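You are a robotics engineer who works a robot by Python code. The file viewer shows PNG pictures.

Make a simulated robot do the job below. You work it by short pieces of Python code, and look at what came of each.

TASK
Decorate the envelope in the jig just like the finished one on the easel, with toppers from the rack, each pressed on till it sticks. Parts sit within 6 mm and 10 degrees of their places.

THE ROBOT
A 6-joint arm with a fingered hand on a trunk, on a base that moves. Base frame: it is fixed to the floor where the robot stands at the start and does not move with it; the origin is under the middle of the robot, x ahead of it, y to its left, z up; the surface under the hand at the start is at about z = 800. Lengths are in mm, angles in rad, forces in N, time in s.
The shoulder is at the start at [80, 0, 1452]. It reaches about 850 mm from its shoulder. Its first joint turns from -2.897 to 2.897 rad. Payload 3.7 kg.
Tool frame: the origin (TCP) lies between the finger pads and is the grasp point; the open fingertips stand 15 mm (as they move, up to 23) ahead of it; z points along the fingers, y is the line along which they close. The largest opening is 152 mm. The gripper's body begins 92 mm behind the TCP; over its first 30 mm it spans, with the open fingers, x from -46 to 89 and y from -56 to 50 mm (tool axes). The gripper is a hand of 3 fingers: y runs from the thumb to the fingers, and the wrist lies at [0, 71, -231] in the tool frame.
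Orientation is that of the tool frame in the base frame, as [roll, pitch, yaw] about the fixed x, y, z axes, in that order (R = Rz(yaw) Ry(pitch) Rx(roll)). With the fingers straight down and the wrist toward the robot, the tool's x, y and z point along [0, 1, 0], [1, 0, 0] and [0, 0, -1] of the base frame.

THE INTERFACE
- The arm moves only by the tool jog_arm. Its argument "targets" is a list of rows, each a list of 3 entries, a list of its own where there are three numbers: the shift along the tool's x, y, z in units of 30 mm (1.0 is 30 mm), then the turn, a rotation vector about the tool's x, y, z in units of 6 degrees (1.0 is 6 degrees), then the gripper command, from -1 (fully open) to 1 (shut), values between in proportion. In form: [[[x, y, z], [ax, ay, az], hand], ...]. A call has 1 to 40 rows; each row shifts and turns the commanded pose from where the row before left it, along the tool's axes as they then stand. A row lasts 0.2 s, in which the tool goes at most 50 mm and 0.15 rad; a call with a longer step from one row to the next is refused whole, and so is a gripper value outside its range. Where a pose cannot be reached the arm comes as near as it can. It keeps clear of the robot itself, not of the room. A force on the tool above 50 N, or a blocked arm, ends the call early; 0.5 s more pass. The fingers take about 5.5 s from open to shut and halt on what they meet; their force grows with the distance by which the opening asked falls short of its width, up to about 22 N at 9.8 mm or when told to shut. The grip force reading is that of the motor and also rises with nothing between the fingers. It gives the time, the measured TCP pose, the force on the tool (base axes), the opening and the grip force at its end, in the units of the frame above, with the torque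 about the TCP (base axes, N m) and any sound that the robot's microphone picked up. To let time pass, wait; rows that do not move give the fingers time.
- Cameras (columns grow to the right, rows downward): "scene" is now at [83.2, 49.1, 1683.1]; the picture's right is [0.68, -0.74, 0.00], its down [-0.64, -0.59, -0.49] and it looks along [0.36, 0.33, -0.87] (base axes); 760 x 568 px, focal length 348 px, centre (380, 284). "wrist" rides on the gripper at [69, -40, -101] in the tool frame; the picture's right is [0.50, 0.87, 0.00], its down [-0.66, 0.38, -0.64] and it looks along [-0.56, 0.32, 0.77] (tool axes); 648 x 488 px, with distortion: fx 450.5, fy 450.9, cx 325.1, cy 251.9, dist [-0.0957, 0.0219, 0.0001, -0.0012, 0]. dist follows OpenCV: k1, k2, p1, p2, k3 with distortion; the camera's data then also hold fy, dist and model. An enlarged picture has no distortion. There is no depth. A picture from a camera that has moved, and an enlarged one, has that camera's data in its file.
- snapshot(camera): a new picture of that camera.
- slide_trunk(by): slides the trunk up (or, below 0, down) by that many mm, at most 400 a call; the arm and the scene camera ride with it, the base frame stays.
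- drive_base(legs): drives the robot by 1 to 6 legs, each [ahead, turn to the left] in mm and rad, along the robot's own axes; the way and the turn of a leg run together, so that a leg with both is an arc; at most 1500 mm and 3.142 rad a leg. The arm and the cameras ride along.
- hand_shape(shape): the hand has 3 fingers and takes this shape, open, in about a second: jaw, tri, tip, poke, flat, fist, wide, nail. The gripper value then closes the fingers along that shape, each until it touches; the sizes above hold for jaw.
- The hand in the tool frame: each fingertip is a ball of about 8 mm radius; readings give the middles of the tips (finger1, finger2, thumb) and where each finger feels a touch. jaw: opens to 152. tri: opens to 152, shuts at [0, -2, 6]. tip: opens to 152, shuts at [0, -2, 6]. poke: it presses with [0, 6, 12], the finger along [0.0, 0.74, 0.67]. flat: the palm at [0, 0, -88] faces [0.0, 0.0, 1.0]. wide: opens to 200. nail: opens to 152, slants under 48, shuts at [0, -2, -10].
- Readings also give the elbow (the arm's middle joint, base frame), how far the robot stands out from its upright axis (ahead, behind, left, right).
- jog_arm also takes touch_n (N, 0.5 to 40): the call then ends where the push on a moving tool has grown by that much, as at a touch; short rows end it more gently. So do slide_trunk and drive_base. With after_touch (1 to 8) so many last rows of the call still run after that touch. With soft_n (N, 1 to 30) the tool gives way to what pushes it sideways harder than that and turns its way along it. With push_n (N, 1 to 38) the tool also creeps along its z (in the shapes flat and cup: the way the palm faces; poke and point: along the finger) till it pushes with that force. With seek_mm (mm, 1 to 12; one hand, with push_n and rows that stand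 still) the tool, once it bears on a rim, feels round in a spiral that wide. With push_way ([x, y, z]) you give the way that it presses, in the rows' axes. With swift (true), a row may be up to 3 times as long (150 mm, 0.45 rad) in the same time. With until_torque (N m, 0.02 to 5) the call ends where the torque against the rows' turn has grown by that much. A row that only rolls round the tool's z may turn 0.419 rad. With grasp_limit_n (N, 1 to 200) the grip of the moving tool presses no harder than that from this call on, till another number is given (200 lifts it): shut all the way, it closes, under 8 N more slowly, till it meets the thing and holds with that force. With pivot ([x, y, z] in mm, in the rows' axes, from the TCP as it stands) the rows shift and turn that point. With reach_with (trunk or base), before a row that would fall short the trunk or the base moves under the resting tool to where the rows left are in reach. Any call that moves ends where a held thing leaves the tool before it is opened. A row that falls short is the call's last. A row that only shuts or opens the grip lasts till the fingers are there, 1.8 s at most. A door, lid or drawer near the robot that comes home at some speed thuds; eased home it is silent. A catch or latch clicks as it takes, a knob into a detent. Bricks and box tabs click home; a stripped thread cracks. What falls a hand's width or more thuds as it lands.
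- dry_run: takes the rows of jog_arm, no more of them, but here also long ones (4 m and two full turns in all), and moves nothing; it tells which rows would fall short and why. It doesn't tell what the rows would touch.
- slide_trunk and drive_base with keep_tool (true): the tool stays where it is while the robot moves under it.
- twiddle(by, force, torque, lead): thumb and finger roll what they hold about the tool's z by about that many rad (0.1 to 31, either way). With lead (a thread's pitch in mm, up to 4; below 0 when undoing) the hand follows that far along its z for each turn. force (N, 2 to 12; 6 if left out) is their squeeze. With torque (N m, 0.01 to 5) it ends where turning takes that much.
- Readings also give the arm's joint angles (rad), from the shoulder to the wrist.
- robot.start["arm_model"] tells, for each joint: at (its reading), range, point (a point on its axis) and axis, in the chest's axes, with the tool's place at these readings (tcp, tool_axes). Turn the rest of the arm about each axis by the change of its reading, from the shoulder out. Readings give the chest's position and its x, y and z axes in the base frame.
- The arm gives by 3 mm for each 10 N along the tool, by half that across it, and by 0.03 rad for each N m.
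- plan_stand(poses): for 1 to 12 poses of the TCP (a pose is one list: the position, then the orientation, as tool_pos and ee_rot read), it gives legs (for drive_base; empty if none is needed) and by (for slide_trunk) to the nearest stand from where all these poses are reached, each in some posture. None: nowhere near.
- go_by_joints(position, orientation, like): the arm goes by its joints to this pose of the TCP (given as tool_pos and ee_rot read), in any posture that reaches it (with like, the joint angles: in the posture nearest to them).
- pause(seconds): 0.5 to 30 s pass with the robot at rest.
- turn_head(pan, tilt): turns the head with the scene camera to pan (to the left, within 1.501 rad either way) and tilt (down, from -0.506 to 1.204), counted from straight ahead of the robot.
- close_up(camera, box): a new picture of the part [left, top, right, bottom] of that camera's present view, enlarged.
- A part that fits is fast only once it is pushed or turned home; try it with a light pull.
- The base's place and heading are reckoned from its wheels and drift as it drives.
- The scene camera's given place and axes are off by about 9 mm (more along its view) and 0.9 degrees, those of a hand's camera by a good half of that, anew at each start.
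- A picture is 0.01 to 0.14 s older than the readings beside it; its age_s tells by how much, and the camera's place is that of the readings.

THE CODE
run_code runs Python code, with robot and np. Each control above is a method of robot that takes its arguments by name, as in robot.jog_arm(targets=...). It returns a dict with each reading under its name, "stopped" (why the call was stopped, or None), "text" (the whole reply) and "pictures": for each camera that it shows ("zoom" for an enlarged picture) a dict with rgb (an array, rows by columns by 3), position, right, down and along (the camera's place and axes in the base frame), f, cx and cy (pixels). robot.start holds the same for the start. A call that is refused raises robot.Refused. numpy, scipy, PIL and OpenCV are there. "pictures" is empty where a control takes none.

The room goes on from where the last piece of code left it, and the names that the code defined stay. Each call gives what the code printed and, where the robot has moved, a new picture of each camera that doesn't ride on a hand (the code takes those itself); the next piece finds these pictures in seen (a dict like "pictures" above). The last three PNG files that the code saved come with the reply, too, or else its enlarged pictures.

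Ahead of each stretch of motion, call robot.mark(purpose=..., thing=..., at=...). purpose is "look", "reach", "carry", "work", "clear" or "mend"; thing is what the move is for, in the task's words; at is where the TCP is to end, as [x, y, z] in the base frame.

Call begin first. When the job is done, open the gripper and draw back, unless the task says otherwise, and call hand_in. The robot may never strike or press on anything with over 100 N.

Request:
begin()

```text
The code runs in /workdir/runs/start0.
t: 0.0
tool_pos: [446.2, 400.5, 1102.5]
ee_rot: [-3.142, 0.0, 1.573]
wrist_force: [0.0, 0.5, -0.4]
wrist_torque: [0.04, -0.01, -0.05]
grip_width: 152.0
finger_force: 0.0
shape: jaw
fingertips: [[72.7, 42.2, 6.3], [-73.4, 41.1, 5.5], [0.4, -83.6, 5.8]]
joint angles: [-0.742, 1.36, 0.0, 0.04, 0.48, -1.915, 0.785]
elbow: [330.9, 233.8, 1414.3]
trunk travel left (down, up): [-812.0, 28.0]
robot x, y, heading: [0.1, 0.4, 0.002]
stands out: [579.0, 268.0, 496.0, 304.0]
chest position: [-0.6, 0.3, 1452.0]
chest axes: [[1.0, 0.0, 0.0], [0.0, 1.0, -0.0002], [0.0, 0.0002, 1.0]]
head pan, tilt: [0.744, 1.058]
at 0 s; pictures: scene
```

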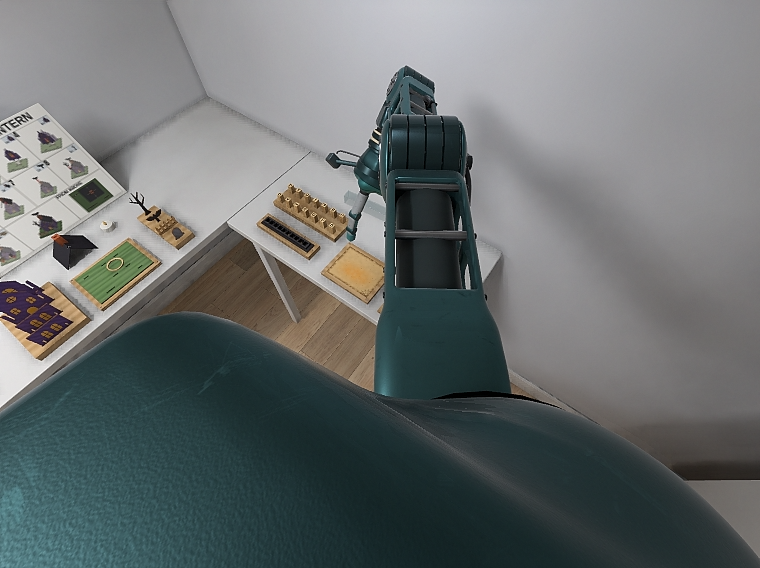

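```python
from PIL import Image
print(robot.start.keys())
for k,v in robot.start.items():
    if k not in('pictures','text'): print(k,v)
def save(p,name):
    Image.fromarray(np.asarray(p['rgb']).astype(np.uint8)).save(name)
r=robot.snapshot(camera='wrist')
p=r['pictures']['wrist']; print({k:v for k,v in p.items() if k!='rgb'})
save(p,'w0.png')
r=robot.close_up(camera='scene',box=[220,140,480,335])
p=r['pictures']['zoom']; print({k:v for k,v in p.items() if k!='rgb'})
save(p,'z0.png')
```

```text
dict_keys(['stopped', 'text', 't', 'tool_pos', 'ee_rot', 'wrist_force', 'wrist_torque', 'grip_width', 'finger_force', 'shape', 'fingertips', 'joint angles', 'elbow', 'trunk travel left (down, up)', 'robot x, y, heading', 'stands out', 'chest position', 'chest axes', 'head pan, tilt', 'pictures', 'arm_model'])
stopped None
t 0.0
tool_pos [446.2, 400.5, 1102.5]
ee_rot [-3.142, 0.0, 1.573]
wrist_force [0.0, 0.5, -0.4]
wrist_torque [0.04, -0.01, -0.05]
grip_width 152.0
finger_force 0.0
shape jaw
fingertips [[72.7, 42.2, 6.3], [-73.4, 41.1, 5.5], [0.4, -83.6, 5.8]]
joint angles [-0.742, 1.36, 0.0, 0.04, 0.48, -1.915, 0.785]
elbow [330.9, 233.8, 1414.3]
trunk travel left (down, up) [-812.0, 28.0]
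robot x, y, heading [0.1, 0.4, 0.002]
stands out [579.0, 268.0, 496.0, 304.0]
chest position [-0.6, 0.3, 1452.0]
chest axes [[1.0, 0.0, 0.0], [0.0, 1.0, -0.0002], [0.0, 0.0002, 1.0]]
head pan, tilt [0.744, 1.058]
arm_model {'at': [-0.74176, 1.35996, 0.0, 0.03997, 0.47944, -1.91445, 0.7854], 'range': [[-2.86234, 2.86234], [-1.15192, 2.16421], [0.0, 0.0], [0.03491, 2.56563], [-2.86234, 2.86234], [-2.00713, 0.95993], [-3.00197, 3.00197]], 'point': [[79.9, -0.2, 98.3], [80.0, -0.2, 0.1], [153.8, 67.4, -21.4], [331.4, 230.2, -37.0], [387.9, 281.9, -85.8], [517.2, 400.4, -116.1], [472.2, 400.4, -169.7]], 'axis': [[0.0, 0.0002, -1.0], [0.6756, -0.7373, -0.0001], [0.0, 0.0, 0.0], [0.6756, -0.7373, -0.0001], [0.7265, 0.6658, -0.1699], [0.5416, -0.7071, -0.4546], [-0.6429, 0.0, -0.7659]], 'slides': [False, False, False, False, False, False, False], 'tcp': [446.4, 400.4, -346.6], 'tool_axes': [[0.0, 1.0, 0.0], [1.0, 0.0, -0.0002], [-0.0002, 0.0, -1.0]]}
{'position': array([ 405.7,  470. , 1205.8]), 'right': array([ 0.8653,  0.5012, -0.0019]), 'down': array([ 0.3846, -0.6616,  0.6437]), 'along': array([ 0.3214, -0.5577, -0.7653]), 'f': 450.5, 'cx': 325.1, 'cy': 251.9, 'fy': 450.9, 'dist': array([-0.0957,  0.0219,  0.0001, -0.0012,  0.    ]), 'model': 'radial', 'age_s': 0.034}
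{'position': array([  83.2,   49.1, 1683.1]), 'right': array([ 6.765e-01, -7.365e-01,  1.000e-04]), 'down': array([-0.6417, -0.5894, -0.4908]), 'along': array([ 0.3615,  0.3319, -0.8713]), 'f': 1012.8, 'cx': 467.4, 'cy': 419.4, 'age_s': 0.03}
at 0 s; pictures: w0.png, z0.png
```

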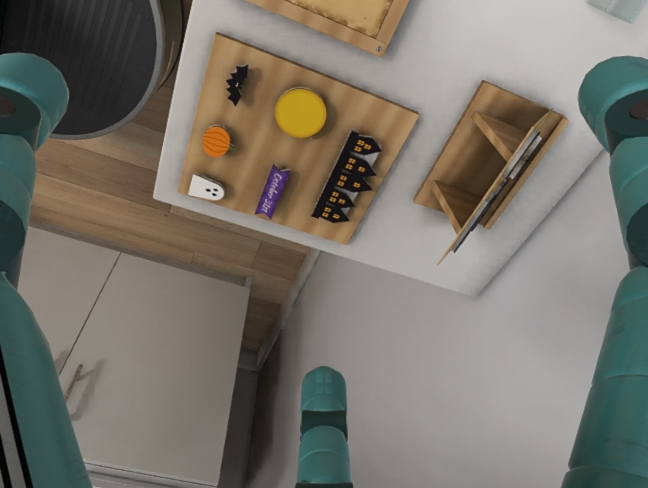

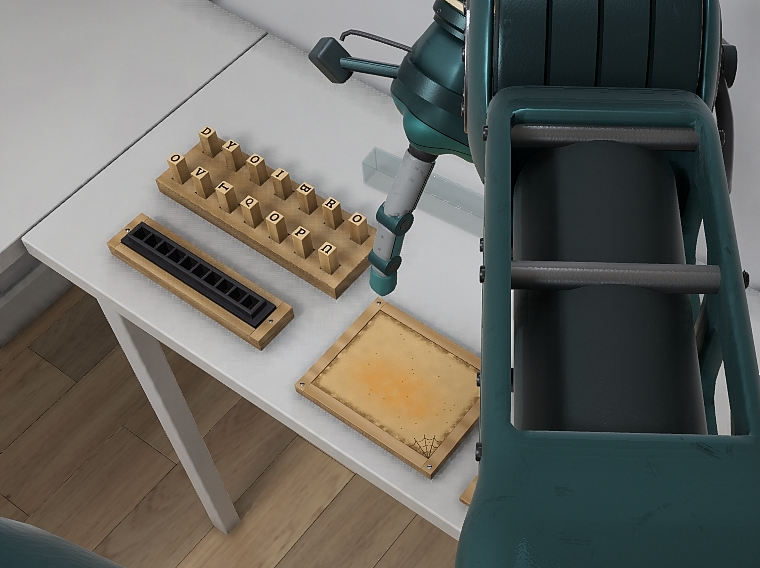

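```python
import cv2
from scipy.spatial.transform import Rotation as Rot
def ray(p,u,v):
    if p.get('dist') is not None and 'dist' in p:
        K=np.array([[p['f'],0,p['cx']],[0,p.get('fy',p['f']),p['cy']],[0,0,1]])
        x,y=cv2.undistortPoints(np.array([[[u,v]]],float),K,np.array(p['dist']))[0,0]
    else:
        x=(u-p['cx'])/p['f']; y=(v-p['cy'])/p.get('fy',p['f'])
    return np.array(p['along'])+x*np.array(p['right'])+y*np.array(p['down'])
def hit(p,u,v,z):
    d=ray(p,u,v); o=np.array(p['position']); return o+d*(z-o[2])/d[2]
def proj(p,P):
    P=np.atleast_2d(np.array(P,float))-np.array(p['position'])
    X=P@np.array(p['right']);Y=P@np.array(p['down']);Z=P@np.array(p['along'])
    x=X/Z;y=Y/Z
    if p.get('dist') is not None:
        k1,k2,p1,p2,k3=p['dist'];r2=x*x+y*y;s=1+k1*r2+k2*r2**2+k3*r2**3
        x,y=x*s+2*p1*x*y+p2*(r2+2*x*x),y*s+p1*(r2+2*y*y)+2*p2*x*y
    return np.c_[x*p['f']+p['cx'],y*p.get('fy',p['f'])+p['cy']]
W0=robot.snapshot(camera='wrist')['pictures']['wrist']
S0=robot.start['pictures']['scene']
for n,(u,v) in dict(bat=(237,84),moon=(301,111),pump=(217,141),ghost=(207,188),banner=(273,192),house=(348,177),r1=(217,33),r2=(419,113),r3=(348,244),r4=(179,192),e1=(483,81),e2=(567,119),e3=(489,229),e4=(414,201)).items():
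    P=hit(W0,u,v,812); print(n,P.round(1),proj(S0,P).round(0))
print('table', hit(W0,154,198,800),hit(W0,476,295,800))
for n,(u,v) in dict(j1=(321,272),j2=(349,243),j3=(368,302)).items(): print(n,hit(S0,u,v,812))
Z1=robot.close_up(camera='wrist',box=[165,20,435,255])['pictures']['zoom'];save(Z1,'z1.png')
Z2=robot.close_up(camera='wrist',box=[390,70,600,280])['pictures']['zoom'];save(Z2,'z2.png')
Z3=robot.close_up(camera='scene',box=[380,200,540,360])['pictures']['zoom'];save(Z3,'z3.png')
```

```text
bat [407.2 311.2 812. ] [[389. 308.]]
moon [468.1 317.1 812. ] [[402. 292.]]
pump [412.5 250.8 812. ] [[407. 320.]]
ghost [423.1 196.3 812. ] [[425. 330.]]
banner [484.3 225.8 812. ] [[431. 308.]]
house [541.7 279.6 812. ] [[429. 283.]]
r1 [375.4 342.7 812. ] [[373. 308.]]
r2 [562.2 370.2 812. ] [[409. 261.]]
r3 [587.6 206.  812. ] [[459. 288.]]
r4 [399.3 177.1 812. ] [[425. 341.]]
e1 [593.  423.7 812. ] [[402. 245.]]
e2 [686.3 439.1 812. ] [[418. 225.]]
e3 [711.7 303.1 812. ] [[457. 243.]]
e4 [616.7 290.1 812. ] [[442. 265.]]
table [377.5687525  147.11804808 800.        ] [781.83895553 209.5239574  800.        ]
j1 [357.31572143 535.65579041 812.        ]
j2 [486.76832285 549.27573897 812.        ]
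j3 [379.42290048 366.57183618 812.        ]
at 0 s; pictures: z1.png, z2.png, z3.png
```

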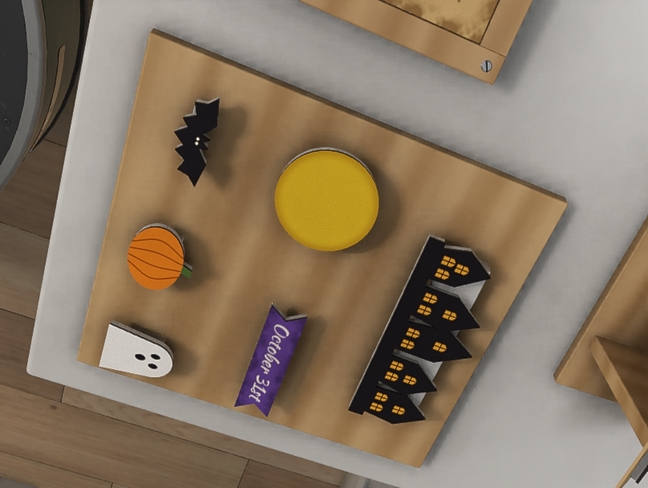

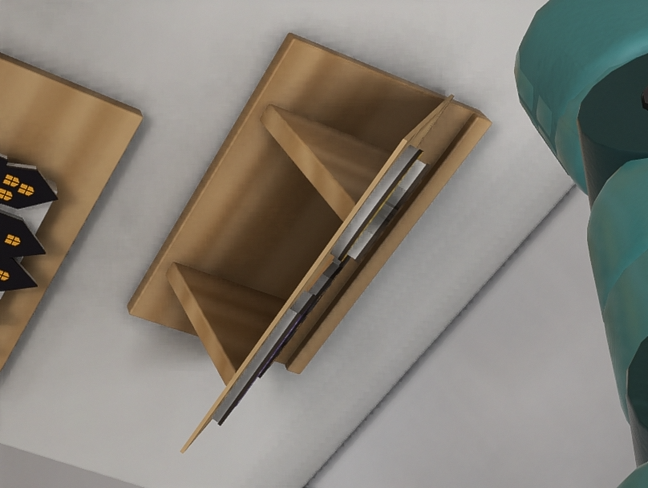

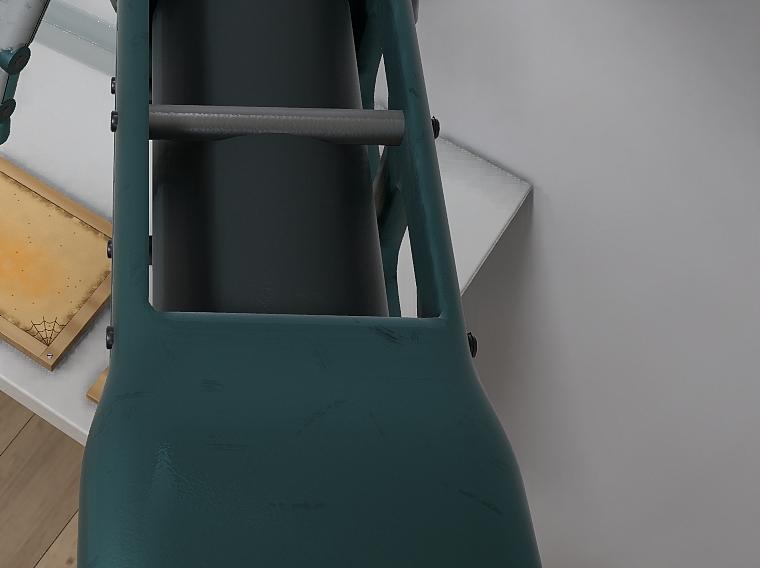

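```python
Z4=robot.close_up(camera='wrist',box=[220,230,420,380])['pictures']['zoom'];save(Z4,'z4.png')
Z5=robot.close_up(camera='scene',box=[310,235,410,310])['pictures']['zoom'];save(Z5,'z5.png')
Z6=robot.close_up(camera='scene',box=[460,300,760,525])['pictures']['zoom'];save(Z6,'z6.png')
for z in (0,60,80,100): print(z,hit(W0,321,252,z).round(0),hit(W0,258,370,z).round(0), hit(S0,512,371,z).round(0),hit(S0,680,470,z).round(0))
print(hit(S0,207,96,800),hit(S0,311,152,800),hit(S0,502,252,800),hit(S0,227,222,800))
```

```text
0 [ 900. -416.    0.] [ 1000. -1167.     0.] [ 858. -112.    0.] [ 977. -870.    0.]
60 [ 875. -372.   60.] [  970. -1085.    60.] [ 831. -106.   60.] [ 945. -837.   60.]
80 [ 867. -358.   80.] [  960. -1058.    80.] [ 821. -104.   80.] [ 934. -826.   80.]
100 [ 859. -343.  100.] [  950. -1031.   100.] [ 812. -102.  100.] [ 924. -815.  100.]
[ 625.13056692 1531.24456766  800.        ] [690.24221366 953.88562887 800.        ] [786.52673212 185.63702381 800.        ] [284.01565083 906.57644082 800.        ]
at 0 s; pictures: z4.png, z5.png, z6.png
```

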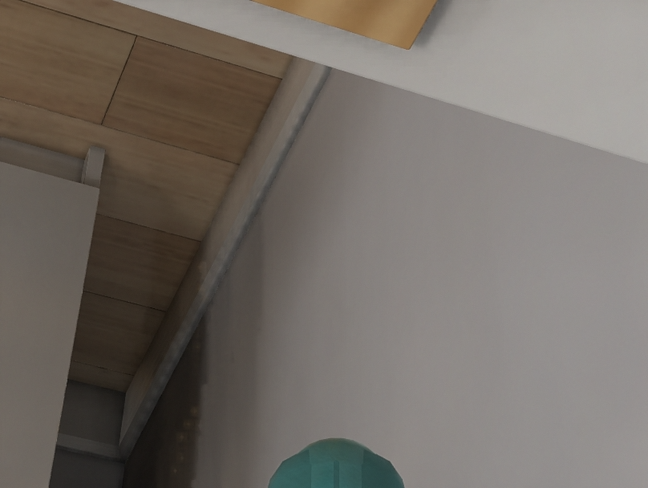

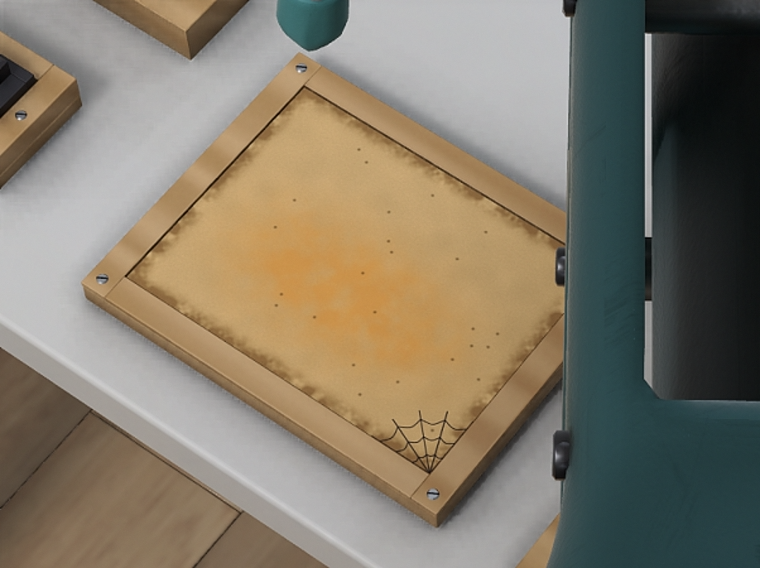

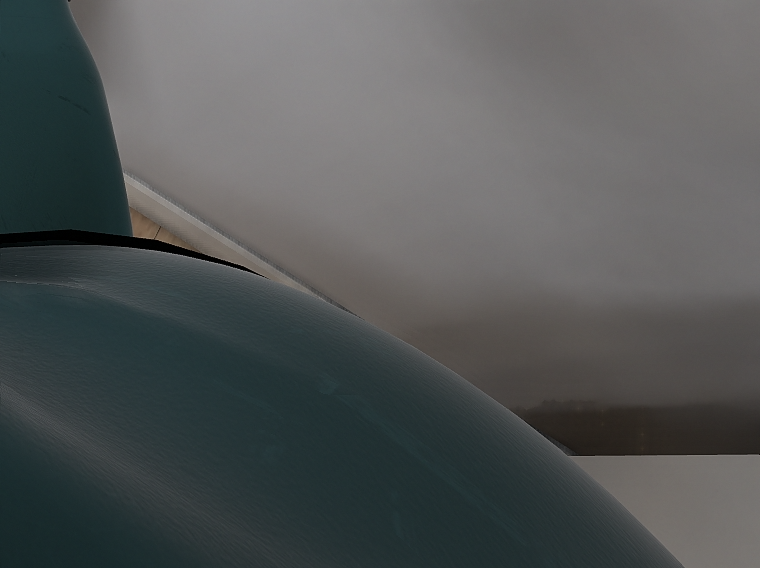

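```python
from scipy.optimize import least_squares
AM=robot.start['arm_model']
q0=np.array(AM['at']);PT=np.array(AM['point']);AX=np.array(AM['axis']);RG=np.array(AM['range'])
def fk(q,chest=np.array([-0.6,0.3,1452.0]),CA=np.eye(3)):
    R=np.eye(3);t=np.zeros(3);pts=[]
    for i in range(7):
        pts.append(R@PT[i]+t)
        if i==2: continue
        Ri=Rot.from_rotvec(AX[i]/np.linalg.norm(AX[i])*(q[i]-q0[i])).as_matrix()
        t=R@(PT[i]-Ri@PT[i])+t;R=R@Ri
    return CA@(R@np.array(AM['tcp'])+t)+chest, CA@R@np.array(AM['tool_axes']).T, np.array(pts)@CA.T+chest
idx=[0,1,3,4,5,6]
def ik(P,R,qi,chest=np.array([-0.6,0.3,1452.0]),CA=np.eye(3)):
    def f(x):
        q=np.zeros(7);q[idx]=x;p,r,_=fk(q,chest,CA)
        return np.r_[p-P,300*Rot.from_matrix(r@R.T).as_rotvec()]
    s=least_squares(f,np.clip(np.array(qi)[idx],RG[idx,0]+1e-4,RG[idx,1]-1e-4),bounds=(RG[idx,0],RG[idx,1]))
    q=np.zeros(7);q[idx]=s.x
    return q,np.linalg.norm(s.fun)
print(fk(q0))
print('skirting foot',hit(Z4,293,57,0),hit(Z4,127,390,0))
for z in(60,80,100):print('skirt top',hit(Z4,331,68,z),hit(Z4,127,458,z))
for n,(u,v) in dict(a=(290,35),b=(490,120),c=(298,373),d=(128,312)).items(): print(n,hit(Z2,u,v,808).round(1))
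for z in (880,900,910,920,930): 
    a=hit(Z2,452,97,z);b=hit(Z2,182,452,z);print(z,a.round(0),b.round(0),np.linalg.norm(a-b))
for (u,v) in [(125,277),(305,86),(430,473)]: print(hit(Z5,u,v,810))
def Rdown(yaw): return Rot.from_euler('xyz',[np.pi,0,yaw]).as_matrix()
for dz in (0,-100,-200,-300,-400):
  for P in ([420,450,820],[540,280,820],[420,200,820],[540,280,900],[380,500,820]):
    q,e=ik(np.array(P),Rdown(np.radians(98)),q0,np.array([0,0,1452+dz]));print(dz,P,q.round(2),round(e,1))
```

```text
(array([ 445.8,  400.7, 1105.4]), array([[ 0.e+00,  1.e+00, -2.e-04],
       [ 1.e+00,  0.e+00,  0.e+00],
       [ 0.e+00, -2.e-04, -1.e+00]]), array([[7.9300e+01, 1.0000e-01, 1.5503e+03],
       [7.9400e+01, 1.0000e-01, 1.4521e+03],
       [1.5320e+02, 6.7700e+01, 1.4306e+03],
       [3.3080e+02, 2.3050e+02, 1.4150e+03],
       [3.8730e+02, 2.8220e+02, 1.3662e+03],
       [5.1660e+02, 4.0070e+02, 1.3359e+03],
       [4.7160e+02, 4.0070e+02, 1.2823e+03]]))
skirting foot [ 857.75204467 -416.71511535    0.        ] [  944.9040058  -1036.17758203     0.        ]
skirt top [ 876.43758985 -365.73883179   60.        ] [  979.4021575 -1094.9017816    60.       ]
skirt top [ 868.22084016 -351.15096599   80.        ] [  969.3881558  -1067.58633769    80.        ]
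skirt top [ 860.00409047 -336.56310019  100.        ] [  959.3741541  -1040.27089378   100.        ]
a [594.6 423.3 808. ]
b [690.8 438.9 808. ]
c [714.9 300.6 808. ]
d [619.1 287.1 808. ]
880 [622. 444. 880.] [646. 273. 880.] 171.9421364171528
900 [608. 445. 900.] [631. 285. 900.] 161.3870635861428
910 [602. 446. 910.] [624. 291. 910.] 156.1095271706378
920 [595. 447. 920.] [616. 298. 920.] 150.8319907551328
930 [589. 448. 930.] [609. 304. 930.] 145.55445433962782
[369.53736479 526.31636278 810.        ]
[481.01426307 538.98149674 810.        ]
[387.79363944 380.06192897 810.        ]
0 [420, 450, 820] [-0.85  0.86  0.    0.24  0.43 -1.47  0.58] 104.2
0 [540, 280, 820] [-0.5   0.86  0.    0.24  0.23 -1.57  0.31] 95.4
0 [420, 200, 820] [-0.47  0.75  0.    0.24  0.21 -1.65  0.28] 3.3
0 [540, 280, 900] [-0.5   0.97  0.    0.24  0.23 -1.74  0.34] 61.2
0 [380, 500, 820] [-0.95  0.87  0.    0.24  0.48 -1.42  0.65] 114.0
-100 [420, 450, 820] [-0.85  1.    0.    0.24  0.43 -1.66  0.65] 62.6
-100 [540, 280, 820] [-0.5   1.    0.    0.24  0.24 -1.78  0.34] 53.8
-100 [420, 200, 820] [-0.47  0.99  0.    0.03  0.21 -1.77  0.29] 42.2
-100 [540, 280, 900] [-0.5   1.11  0.    0.24  0.25 -1.94  0.38] 28.5
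-100 [380, 500, 820] [-0.95  1.01  0.    0.24  0.48 -1.61  0.73] 72.7
-200 [420, 450, 820] [-0.84  1.15  0.    0.24  0.45 -1.85  0.72] 32.3
-200 [540, 280, 820] [-0.5   1.15  0.    0.24  0.25 -1.99  0.39] 23.3
-200 [420, 200, 820] [-0.47  1.15  0.    0.03  0.23 -2.01  0.34] 78.9
-200 [540, 280, 900] [-0.5   1.35  0.    0.03  0.26 -2.01  0.4 ] 11.1
-200 [380, 500, 820] [-0.94  1.15  0.    0.24  0.5  -1.79  0.81] 42.6
-300 [420, 450, 820] [-0.84  1.32  0.    0.19  0.48 -2.01  0.8 ] 13.7
-300 [540, 280, 820] [-0.51  1.38  0.    0.03  0.26 -2.01  0.41] 19.1
-300 [420, 200, 820] [-0.5   1.26  0.    0.03  0.25 -2.01  0.43] 126.6
-300 [540, 280, 900] [-0.52  1.47  0.    0.03  0.28 -2.01  0.48] 64.5
-300 [380, 500, 820] [-0.94  1.31  0.    0.24  0.53 -1.96  0.9 ] 24.3
-400 [420, 450, 820] [-0.85  1.54  0.    0.03  0.49 -2.01  0.85] 26.3
-400 [540, 280, 820] [-0.52  1.5   0.    0.03  0.29 -2.01  0.49] 75.6
-400 [420, 200, 820] [-0.54  1.4   0.    0.03  0.29 -2.01  0.55] 181.8
-400 [540, 280, 900] [-0.54  1.61  0.    0.03  0.31 -2.01  0.56] 117.1
-400 [380, 500, 820] [-0.94  1.55  0.    0.04  0.54 -2.01  0.93] 20.4
at 0 s; pictures: none, as the robot has not moved
```

```python
rng=np.random.default_rng(0)
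def ikall(P,R,chest,n=10):
    sols=[]
    seeds=[[-np.arctan2(P[1],P[0]-80),0.6,0,1.0,a,b,c] for a in(-2.2,-0.7,0.7,2.2) for b in (-1.2,0.5) for c in (-2,2)]
    for s in seeds:
        q,e=ik(np.array(P,float),R,np.array(s),chest)
        if e<0.5 and not any(np.abs(q-x).max()<0.05 for x in sols): sols.append(q)
    return sols
def margin(q): return min((q[idx]-RG[idx,0]).min(),(RG[idx,1]-q[idx]).min())
import time;t0=time.time()
for yaw in (8,-82,188):
 for dz in (-150,-300):
  for P in ([430,460,820],[540,280,820],[420,200,820],[430,460,900]):
    s=ikall(P,Rdown(np.radians(yaw)),np.array([0,0,1452+dz]));print(yaw,dz,P,[(list(q.round(2)),round(margin(q),2)) for q in s].__repr__().replace('np.float64',''))
print(time.time()-t0)
```

```text
8 -150 [430, 460, 820] [([(-0.83), (0.8), (0.0), (0.75), (0.58), (-1.14), (2.12)], (0.72))]
8 -150 [540, 280, 820] [([(-0.42), (0.72), (0.0), (0.92), (0.67), (-1.44), (1.83)], (0.56))]
8 -150 [420, 200, 820] [([(-0.36), (0.25), (0.0), (1.72), (0.69), (-1.74), (1.99)], (0.26))]
8 -150 [430, 460, 900] [([(-0.83), (0.8), (0.0), (1.05), (0.53), (-1.4), (2.29)], (0.61))]
8 -300 [430, 460, 820] [([(-0.83), (0.87), (0.0), (1.19), (0.52), (-1.57), (2.39)], (0.44))]
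8 -300 [540, 280, 820] [([(-0.42), (0.82), (0.0), (1.3), (0.69), (-1.82), (2.13)], (0.19))]
8 -300 [420, 200, 820] []
8 -300 [430, 460, 900] [([(-0.83), (0.99), (0.0), (1.26), (0.53), (-1.73), (2.48)], (0.27))]
-82 -150 [430, 460, 820] [([(-1.01), (0.8), (0.0), (0.76), (-0.58), (-1.13), (-2.13)], (0.72))]
-82 -150 [540, 280, 820] [([(-0.61), (0.56), (0.0), (1.21), (-0.32), (-1.15), (-2.64)], (0.36))]
-82 -150 [420, 200, 820] [([(-0.61), (0.13), (0.0), (1.89), (-0.3), (-1.39), (-2.71)], (0.29))]
-82 -150 [430, 460, 900] [([(-1.01), (0.8), (0.0), (1.06), (-0.53), (-1.39), (-2.3)], (0.61))]
-82 -300 [430, 460, 820] [([(-1.01), (0.87), (0.0), (1.19), (-0.52), (-1.57), (-2.4)], (0.44))]
-82 -300 [540, 280, 820] [([(-0.61), (0.71), (0.0), (1.54), (-0.29), (-1.6), (-2.78)], (0.22))]
-82 -300 [420, 200, 820] [([(-0.61), (0.38), (0.0), (2.19), (-0.32), (-1.92), (-2.88)], (0.09))]
-82 -300 [430, 460, 900] [([(-1.01), (0.99), (0.0), (1.26), (-0.52), (-1.73), (-2.49)], (0.28))]
188 -150 [430, 460, 820] []
188 -150 [540, 280, 820] []
188 -150 [420, 200, 820] []
188 -150 [430, 460, 900] []
188 -300 [430, 460, 820] []
188 -300 [540, 280, 820] []
188 -300 [420, 200, 820] []
188 -300 [430, 460, 900] []
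6.502636432647705
at 0 s; pictures: none, as the robot has not moved
```

```python
TH=np.radians(7.7);U=np.array([np.cos(TH),np.sin(TH),0]);V=np.array([-np.sin(TH),np.cos(TH),0]);Zv=np.array([0,0,1.])
def T(u,v,z): return u*U+v*V+z*Zv
CAMP=np.array([69,-40,-101.])
R0=Rot.from_euler('xyz',robot.start['ee_rot']).as_matrix()
CAMR=R0.T@np.c_[W0['right'],W0['down'],W0['along']]
print(R0.T@(W0['position']-np.array(robot.start['tool_pos'])),CAMR.T)
def handpts(r=84):
    S=[]
    for a in (30,150,270):
        d=np.array([np.cos(np.radians(a)),np.sin(np.radians(a)),0])
        S+= [(d*r+[0,0,6],10),(d*(r-2)+[0,0,-30],14),(d*(r*0.5+25)+[0,0,-70],14)]
    S+=[(np.array([0,0,-120.]),50),(CAMP+[5,-3,-8],25),(np.array([0,35,-180.]),50),(np.array([0,71,-231.]),55)]
    return np.array([s[0] for s in S]),np.array([s[1] for s in S])
HP,HR=handpts()
EC=np.array([T(657,272+78,912),T(657,272-78,912),T(733,272-78,812),T(733,272+78,812)])
EP=np.array([EC[0]*(1-a)*(1-b)+EC[1]*a*(1-b)+EC[2]*a*b+EC[3]*(1-a)*b for a in np.linspace(0,1,12) for b in np.linspace(0,1,8)])
EN=U*0.788+Zv*0.616
def camat(P,R):
    C=R@CAMR;return dict(position=P+R@CAMP,right=C[:,0],down=C[:,1],along=C[:,2],f=450.5,fy=450.9,cx=325.1,cy=251.9,dist=W0['dist'])
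def clear(P,R):
    X=HP@R.T+P
    return (808-(X@U+HR)).min(), (np.linalg.norm(X[:,None]-EP[None],axis=2).min(1)-HR).min(), (X[:,2]-HR).min()-800
from scipy.optimize import minimize
def evalq(q,chest):
    P,R,_=fk(q,chest);c=camat(P,R);px=proj(c,EC);w,e,t=clear(P,R)
    d=c['position']-EC.mean(0);D=np.linalg.norm(d);cosv=d@EN/D
    return P,R,px,w,e,D,cosv
for dz in (-150,-200):
  chest=np.array([-0.6,0.3,1452+dz])
  qg=ikall([470,300,880],Rdown(np.radians(-82)),chest)[0]
  def cost(x):
    q=np.zeros(7);q[idx]=x;P,R,px,w,e,D,cosv=evalq(q,chest)
    pen=lambda a:np.sum(np.maximum(a,0)**2)
    return -cosv*10+D/300+0.02*(pen(40-w)+pen(45-e))+0.002*(pen(90-px[:,0])+pen(px[:,0]-560)+pen(25-px[:,1])+pen(px[:,1]-350))+0.3*np.sum((q-qg)**2)
  best=[]
  for k in range(8):
    x0=qg[idx]+rng.normal(0,0.3,6)+[0,0.6,-0.5,0,0,0]
    s=minimize(cost,x0,bounds=list(zip(RG[idx,0]+[.1,.1,.4,.1,.1,.12],RG[idx,1]-0.12)));best.append((s.fun,s.x))
  best.sort(key=lambda a:a[0])
  for f,x in best[:3]:
    q=np.zeros(7);q[idx]=x;P,R,px,w,e,D,cosv=evalq(q,chest)
    print(dz,round(f,2),q.round(2),P.round(0),np.degrees(Rot.from_matrix(R).as_euler('xyz')).round(0),px.round(0).tolist(),round(w),round(e),round(D),np.degrees(np.arccos(cosv)).round(0))
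```

```text
[  69.58907994  -40.30466427 -103.31642653] [[ 0.49929195  0.86640153  0.00225293]
 [-0.66244593  0.38340329 -0.64354388]
 [-0.55840691  0.31985846  0.76543036]]
-150 -5.34 [-0.72  1.19  0.    0.48 -0.57 -1.05 -2.88] [637. 346. 990.] [-177.  -23.  -65.] [[198.0, 351.0], [431.0, 121.0], [294.0, 23.0], [125.0, 203.0]] 39 47 252 47.0
-150 -5.34 [-0.72  1.19  0.    0.48 -0.57 -1.05 -2.88] [637. 346. 990.] [-177.  -23.  -65.] [[198.0, 351.0], [431.0, 121.0], [294.0, 23.0], [125.0, 203.0]] 39 47 252 47.0
-150 -5.34 [-0.72  1.19  0.    0.48 -0.57 -1.05 -2.88] [637. 346. 990.] [-177.  -23.  -65.] [[198.0, 351.0], [431.0, 121.0], [294.0, 23.0], [125.0, 203.0]] 39 47 252 47.0
-200 -5.2 [-0.72  1.27  0.    0.52 -0.57 -1.19 -2.88] [636. 341. 997.] [-178.  -22.  -70.] [[205.0, 351.0], [412.0, 112.0], [274.0, 23.0], [126.0, 212.0]] 39 52 259 48.0
-200 -5.2 [-0.72  1.27  0.    0.52 -0.57 -1.19 -2.88] [636. 341. 997.] [-178.  -22.  -70.] [[205.0, 351.0], [412.0, 112.0], [274.0, 23.0], [126.0, 212.0]] 39 52 259 48.0
-200 -5.2 [-0.72  1.27  0.    0.52 -0.57 -1.19 -2.88] [636. 341. 997.] [-178.  -22.  -70.] [[205.0, 351.0], [412.0, 112.0], [274.0, 23.0], [126.0, 212.0]] 39 52 259 48.0
at 0 s; pictures: none, as the robot has not moved
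```

```python
chest0=np.array([-0.6,0.3,1452.])
qL=np.array([-0.72,1.19,0,0.48,-0.57,-1.05,-2.86])
for s in np.linspace(0,1,11):
    q=q0+(qL-q0)*s;P,R,_=fk(q,chest0);print(round(s,1),P.round(0),np.round(clear(P,R)))
for dz in(-120,-150,-180):
  for yaw in(-82,-110):
    print(dz,yaw,[ (round(margin(s[0]),2) if s else None) for s in [ikall(P,Rdown(np.radians(yaw)),chest0+[0,0,dz]) for P in ([420,200,815],[420,200,900],[540,280,815],[540,280,900],[480,530,815],[390,390,815],[390,390,900])]])
PL,RL,_=fk(qL,chest0);print(PL,Rot.from_matrix(RL).as_euler('xyz'),evalq(qL,chest0)[2:])
```

```text
0.0 [ 446.  401. 1105.] [187. 214. 289.]
0.1 [ 479.  433. 1101.] [185. 182. 271.]
0.2 [ 502.  462. 1106.] [167. 177. 259.]
0.3 [ 515.  482. 1113.] [141. 191. 253.]
0.4 [ 520.  493. 1118.] [135. 169. 250.]
0.5 [ 521.  491. 1119.] [146. 154. 251.]
0.6 [ 524.  477. 1115.] [163. 148. 255.]
0.7 [ 536.  451. 1110.] [136. 152. 263.]
0.8 [ 559.  417. 1108.] [104. 168. 277.]
0.9 [ 593.  381. 1116.] [ 72. 193. 295.]
1.0 [ 636.  347. 1139.] [ 40. 186. 294.]
-120 -82 [np.float64(0.33), np.float64(0.24), np.float64(0.41), np.float64(0.31), None, np.float64(0.75), np.float64(0.49)]
-120 -110 [np.float64(0.53), np.float64(0.27), np.float64(0.8), np.float64(0.53), None, np.float64(0.51), np.float64(0.28)]
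-150 -82 [np.float64(0.3), np.float64(0.2), np.float64(0.37), np.float64(0.28), None, np.float64(0.65), np.float64(0.41)]
-150 -110 [np.float64(0.43), np.float64(0.18), np.float64(0.7), np.float64(0.45), None, np.float64(0.42), np.float64(0.2)]
-180 -82 [np.float64(0.26), np.float64(0.17), np.float64(0.33), np.float64(0.25), None, np.float64(0.56), np.float64(0.33)]
-180 -110 [np.float64(0.34), np.float64(0.09), np.float64(0.6), np.float64(0.38), None, np.float64(0.34), np.float64(0.14)]
[ 635.89135135  346.84757911 1139.034503  ] [-3.08871024 -0.38550998 -1.15749026] (array([[222.32121695, 249.63896521],
       [360.37930724, 105.45140047],
       [280.88004825,  43.40504399],
       [169.48168152, 165.94311895]]), np.float64(40.26316021616992), np.float64(185.8170103042474), np.float64(399.9893463940845), np.float64(0.6565735139397778))
at 0 s; pictures: none, as the robot has not moved
```

```python
def show(r):
    print({k:r[k] for k in ('stopped','t','tool_pos','ee_rot','wrist_force','wrist_torque','grip_width','finger_force','fingertips','joint angles','chest position') if k in r})
    ex=[k for k in r if k not in robot.start and k!='pictures']
    if ex: print({k:r[k] for k in ex})
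robot.mark(purpose='look',thing='finished envelope on the easel',at=PL.round(0).tolist())
r=robot.go_by_joints(position=PL.tolist(),orientation=Rot.from_matrix(RL).as_euler('xyz').tolist(),like=qL.tolist())
print(r['text']);last=r
r=robot.snapshot(camera='wrist');W1=r['pictures']['wrist'];save(W1,'w1.png')
```

```text
t: 4.6
tool_pos: [636.2, 347.6, 1139.4]
ee_rot: [-3.09, -0.389, -1.152]
wrist_force: [0.5, 0.4, 0.2]
wrist_torque: [0.0, 0.05, -0.01]
grip_width: 152.0
finger_force: 0.0
shape: jaw
fingertips: [[72.7, 42.2, 6.3], [-73.4, 41.1, 5.5], [0.4, -83.6, 5.8]]
joint angles: [-0.721, 1.189, 0.0, 0.487, -0.565, -1.054, -2.869]
elbow: [329.1, 215.3, 1357.7]
trunk travel left (down, up): [-812.0, 28.0]
robot x, y, heading: [0.1, 0.4, 0.002]
stands out: [727.0, 268.0, 445.0, 304.0]
chest position: [-0.5, 0.3, 1452.0]
chest axes: [[1.0, 0.0, -0.0001], [0.0, 1.0, -0.0001], [0.0001, 0.0001, 1.0]]
head pan, tilt: [0.744, 1.058]
at 5 s; pictures: scene, w1.png
```

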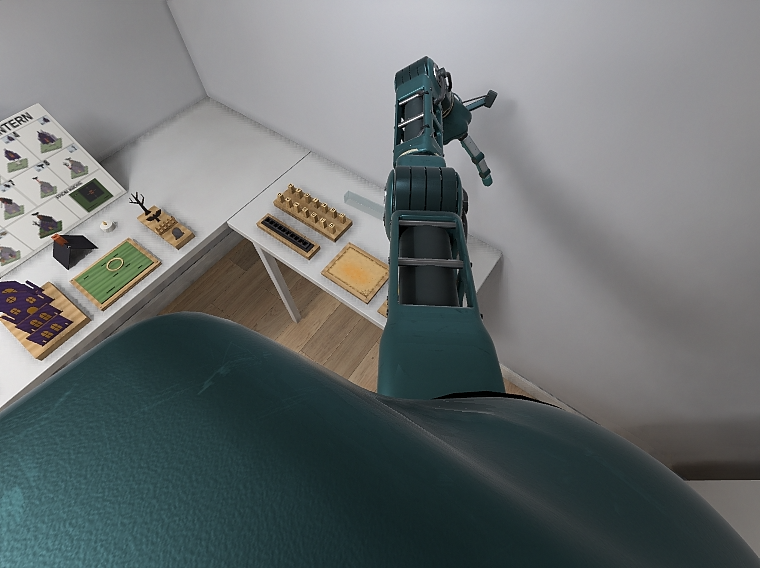

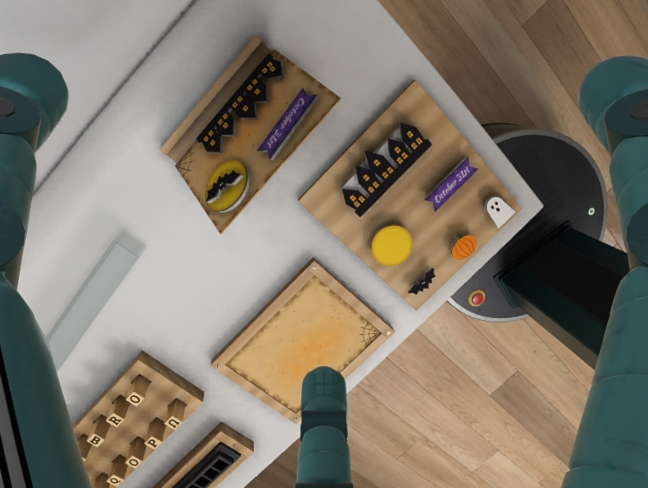

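```python
def zoom(cam,box,name=None):
    p=robot.close_up(camera=cam,box=[int(b) for b in box])['pictures']['zoom']
    if name: save(p,name)
    return p
SJ1=zoom('scene',[305,235,405,310],'sj1.png')
E1=zoom('wrist',[115,30,395,240],'e1.png')
K1=zoom('wrist',[270,75,590,315],'k1.png')
J1=zoom('wrist',[190,250,430,430],'j1.png')
print({k:v for k,v in E1.items() if k!='rgb'})
POSE={'W0':(np.array(robot.start['tool_pos']),R0),'W1':(np.array(last['tool_pos']),Rot.from_euler('xyz',last['ee_rot']).as_matrix())}
P,R=POSE['W1'];print(R.T@(W1['position']-P),(R.T@np.c_[W1['right'],W1['down'],W1['along']]).T)
```

```text
{'position': array([ 677.1,  337.8, 1261.8]), 'right': array([-0.5948, -0.7899,  0.1488]), 'down': array([-0.7241,  0.6069,  0.3275]), 'along': array([-0.3491,  0.087 , -0.9331]), 'f': 1001.3, 'cx': 487.3, 'cy': 514.0, 'age_s': 0.018}
[  70.09581903  -38.67582744 -101.69250969] [[ 5.00345472e-01  8.65750979e-01 -3.76918726e-04]
 [-6.61282284e-01  3.81937364e-01 -6.45549580e-01]
 [-5.58792813e-01  3.23367145e-01  7.63740599e-01]]
at 5 s; pictures: e1.png, k1.png, j1.png
```

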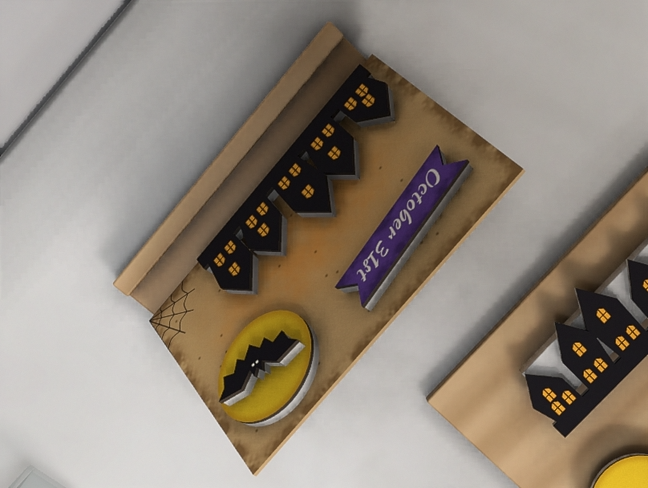

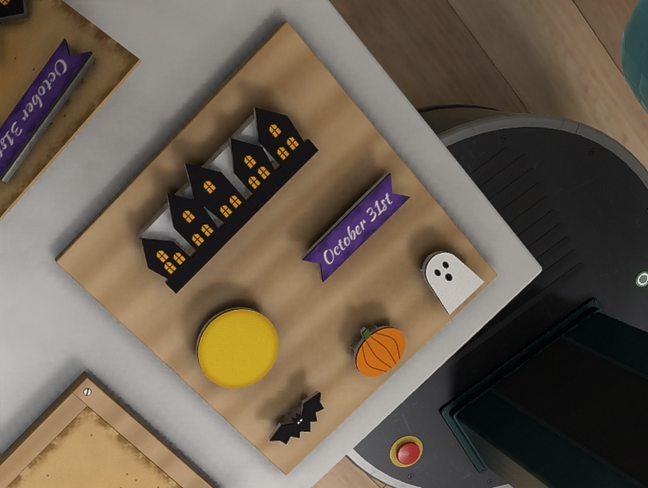

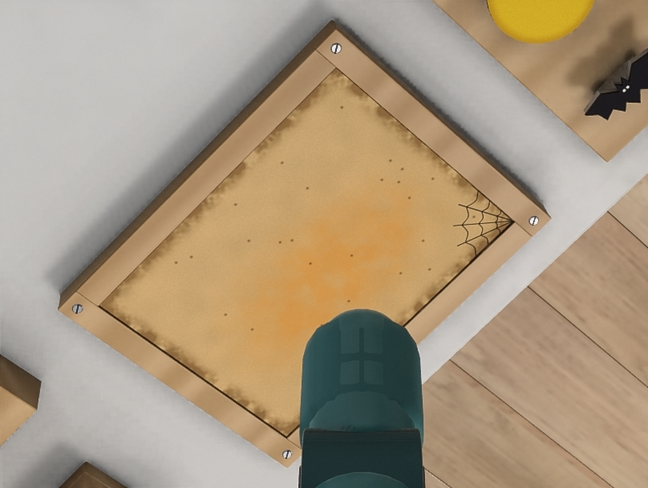

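```python
def tiles(cam,box,w=144,h=108,ov=16):
    out=[]
    l,t,r_,b=box
    nx=max(1,int(np.ceil((r_-l-ov)/(w-ov))));ny=max(1,int(np.ceil((b-t-ov)/(h-ov))))
    for y in np.linspace(t,max(t,b-h),ny):
        for x in np.linspace(l,max(l,r_-w),nx):
            out.append(zoom(cam,[round(x),round(y),round(x)+w,round(y)+h]))
    return out
def rect(ts,O,ex,ey,W,H,s=5):
    # image: right=ex, up=ey, centre O, s px/mm
    w,h=int(W*s),int(H*s)
    xs=(np.arange(w)-w/2)/s;ys=-(np.arange(h)-h/2)/s
    G=(np.array(O)+xs[None,:,None]*ex+ys[:,None,None]*ey).reshape(-1,3)
    out=np.zeros((h,w,3),np.uint8);best=np.zeros((h,w))
    for p in ts:
        px=proj(p,G).reshape(h,w,2).astype(np.float32);hh,ww=p['rgb'].shape[:2]
        m=np.minimum(np.minimum(px[...,0],ww-1-px[...,0]),np.minimum(px[...,1],hh-1-px[...,1]))
        im=cv2.remap(np.asarray(p['rgb']).astype(np.uint8),px[...,0],px[...,1],cv2.INTER_LINEAR)
        k=m>best;out[k]=im[k];best[k]=m[k]
    return out
T1=tiles('wrist',[150,25,545,430])
print(len(T1),[ (t['f'],t['cx'],t['cy'],t['position'].tolist()) for t in T1[:3]])
Image.fromarray(rect(T1,T(510,200,820),-V,U,200,220,4)).save('k1r.png')
Image.fromarray(rect(T1,EC.mean(0),V,np.cross(EN,V),200,150,5)).save('e1r.png')
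Image.fromarray(rect([Z1],T(510,200,820),-V,U,200,220,4)).save('k0r.png')
```

```text
15 [(1898.5, 772.2, 991.7, [677.1, 337.8, 1261.8]), (1931.5, 221.7, 1000.5, [677.1, 337.8, 1261.8]), (1863.9, -312.8, 984.0, [677.1, 337.8, 1261.8])]
at 5 s; pictures: k1r.png, e1r.png, k0r.png
```

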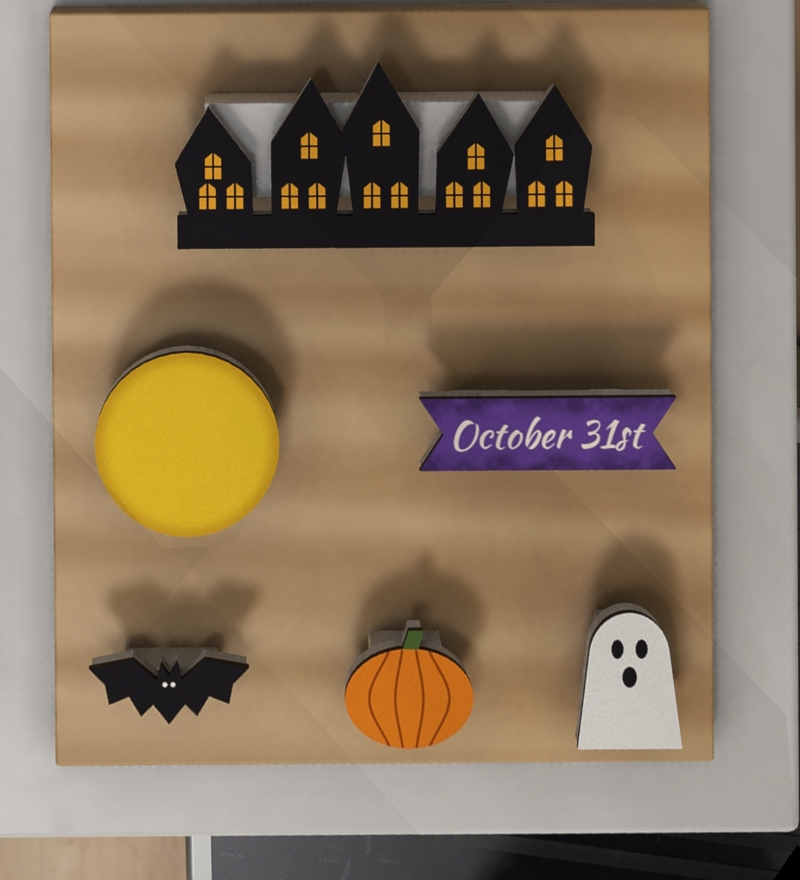

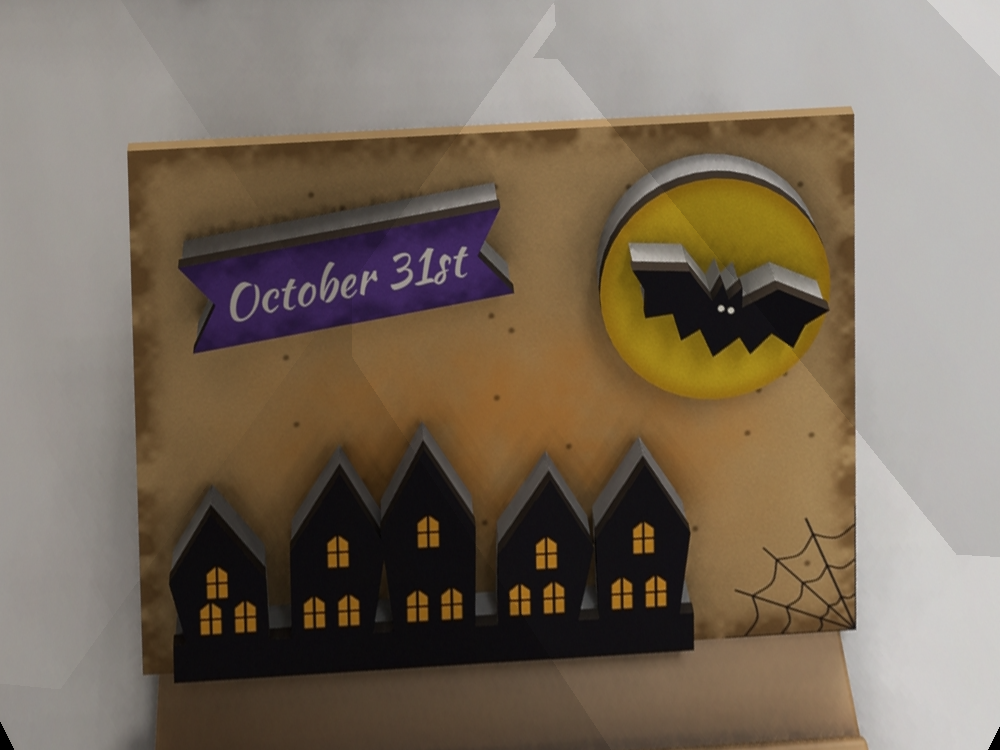

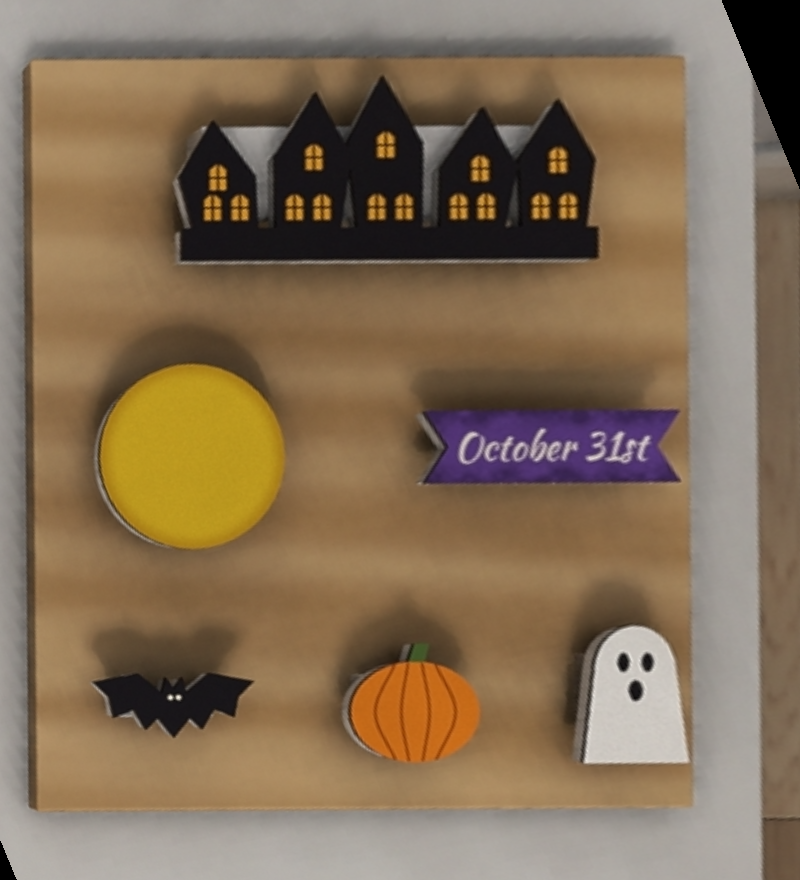

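```python
qg=np.array([-0.7,0.6,0,1.1,-0.4,-1.2,-2.5])
pts=dict(bat=([410,310,835],-82),bat_up=([410,310,890],-82),ban=([484,230,835],-82),ban_up=([484,230,890],-82),hou=([535,280,835],-82),hou_up=([535,280,890],-82),tb=([458,491,815],-74),th=([398,470,815],-82),tm=([466,420,815],-82),tbat=([466,420,820],-95))
for dz in(-130,-150,-170,-200):
    print(dz,{k:(round(margin(q),2),round(q[3],2),round(e)) for k,(P,y) in pts.items() for q,e in [ik(np.array(P,float),Rdown(np.radians(y)),qg,chest0+[0,0,dz])]}.__repr__().replace('np.float64',''))
P,R=POSE['W1']
print(clear(P-[0,0,150],R))
```

```text
-130 {'bat': ((0.54), (1.6), 0), 'bat_up': ((0.46), (1.75), 0), 'ban': ((0.29), (1.59), 0), 'ban_up': ((0.24), (1.73), 0), 'hou': ((0.37), (1.22), 0), 'hou_up': ((0.31), (1.38), 0), 'tb': ((0.2), (0.24), 18), 'th': ((0.66), (0.69), 0), 'tm': ((0.72), (0.75), 0), 'tbat': ((0.59), (0.62), 0)}
-150 {'bat': ((0.51), (1.66), 0), 'bat_up': ((0.4), (1.79), 0), 'ban': ((0.27), (1.65), 0), 'ban_up': ((0.22), (1.77), 0), 'hou': ((0.35), (1.29), 0), 'hou_up': ((0.29), (1.43), 0), 'tb': ((0.2), (0.24), 11), 'th': ((0.78), (0.81), 0), 'tm': ((0.75), (0.86), 0), 'tbat': ((0.72), (0.75), 0)}
-170 {'bat': ((0.48), (1.71), 0), 'bat_up': ((0.34), (1.83), 0), 'ban': ((0.25), (1.7), 0), 'ban_up': ((0.2), (1.81), 0), 'hou': ((0.32), (1.34), 0), 'hou_up': ((0.27), (1.47), 0), 'tb': ((0.2), (0.24), 4), 'th': ((0.75), (0.91), 0), 'tm': ((0.71), (0.95), 0), 'tbat': ((0.72), (0.85), 0)}
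-200 {'bat': ((0.41), (1.78), 0), 'bat_up': ((0.25), (1.87), 0), 'ban': ((0.23), (1.76), 0), 'ban_up': ((0.18), (1.86), 0), 'hou': ((0.29), (1.42), 0), 'hou_up': ((0.25), (1.52), 0), 'tb': ((0.48), (0.52), 0), 'th': ((0.66), (1.02), 0), 'tm': ((0.65), (1.06), 0), 'tbat': ((0.63), (0.97), 0)}
(np.float64(39.970920587063915), np.float64(46.82193738499512), np.float64(144.26160347607436))
at 5 s; pictures: none, as the robot has not moved
```

```python
C1=np.array(T1[0]['position'])
def unrect(px,O,ex,ey,W,H,s):
    px=np.atleast_2d(np.array(px,float));return np.array(O)+((px[:,0]-W*s/2)/s)[:,None]*ex-((px[:,1]-H*s/2)/s)[:,None]*ey
Q=unrect([(128,152),(854,114),(856,630),(143,674)],EC.mean(0),V,np.cross(EN,V),200,150,5)
D=Q-C1;D/=np.linalg.norm(D,axis=1)[:,None]
def fitE(free):
    def f(x):
        R=Rot.from_rotvec(x[3:6]).as_matrix()@np.c_[V,np.cross(EN,V),EN]
        h=x[6] if free else 111
        M=np.array([[-73,h/2,0],[73,h/2,0],[73,-h/2,0],[-73,-h/2,0]])
        X=M@R.T+x[:3]-C1;X/=np.linalg.norm(X,axis=1)[:,None]
        return np.r_[400*(X-D).ravel(),1e-4*(x[6]-111)]
    s=least_squares(f,np.r_[EC.mean(0),0,0,0,111]);print(s.x.round(3),np.abs(s.fun).max())
    return s.x[:3],Rot.from_rotvec(s.x[3:6]).as_matrix()@np.c_[V,np.cross(EN,V),EN]
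fitE(True);EO,ER=fitE(False);print(ER, 'cam in envelope frame',ER.T@(C1-EO))
Image.fromarray(rect(T1,EO,ER[:,0],ER[:,1],160,130,7)).save('e1r.png')
Image.fromarray(rect(T1,T(491,400,810),-V,U,200,160,5)).save('j1r.png')
Image.fromarray(rect([SJ1],T(491,400,810),-V,U,200,160,5)).save('sjr.png')
```

```text
[ 6.54496e+02  3.62932e+02  8.54558e+02 -9.00000e-03  4.30000e-02
  3.70000e-02  1.10651e+02] 0.06747677839572218
[ 6.54509e+02  3.62936e+02  8.54454e+02 -9.00000e-03  4.50000e-02
  3.70000e-02  1.11000e+02] 0.06708323001131666
[[-0.17097854 -0.571156    0.80307874]
 [ 0.98527263 -0.09742416  0.14056338]
 [-0.00204353  0.81528483  0.57940182]] cam in envelope frame [-29.46055002 321.64874951 250.62656977]
at 5 s; pictures: e1r.png, j1r.png, sjr.png
```

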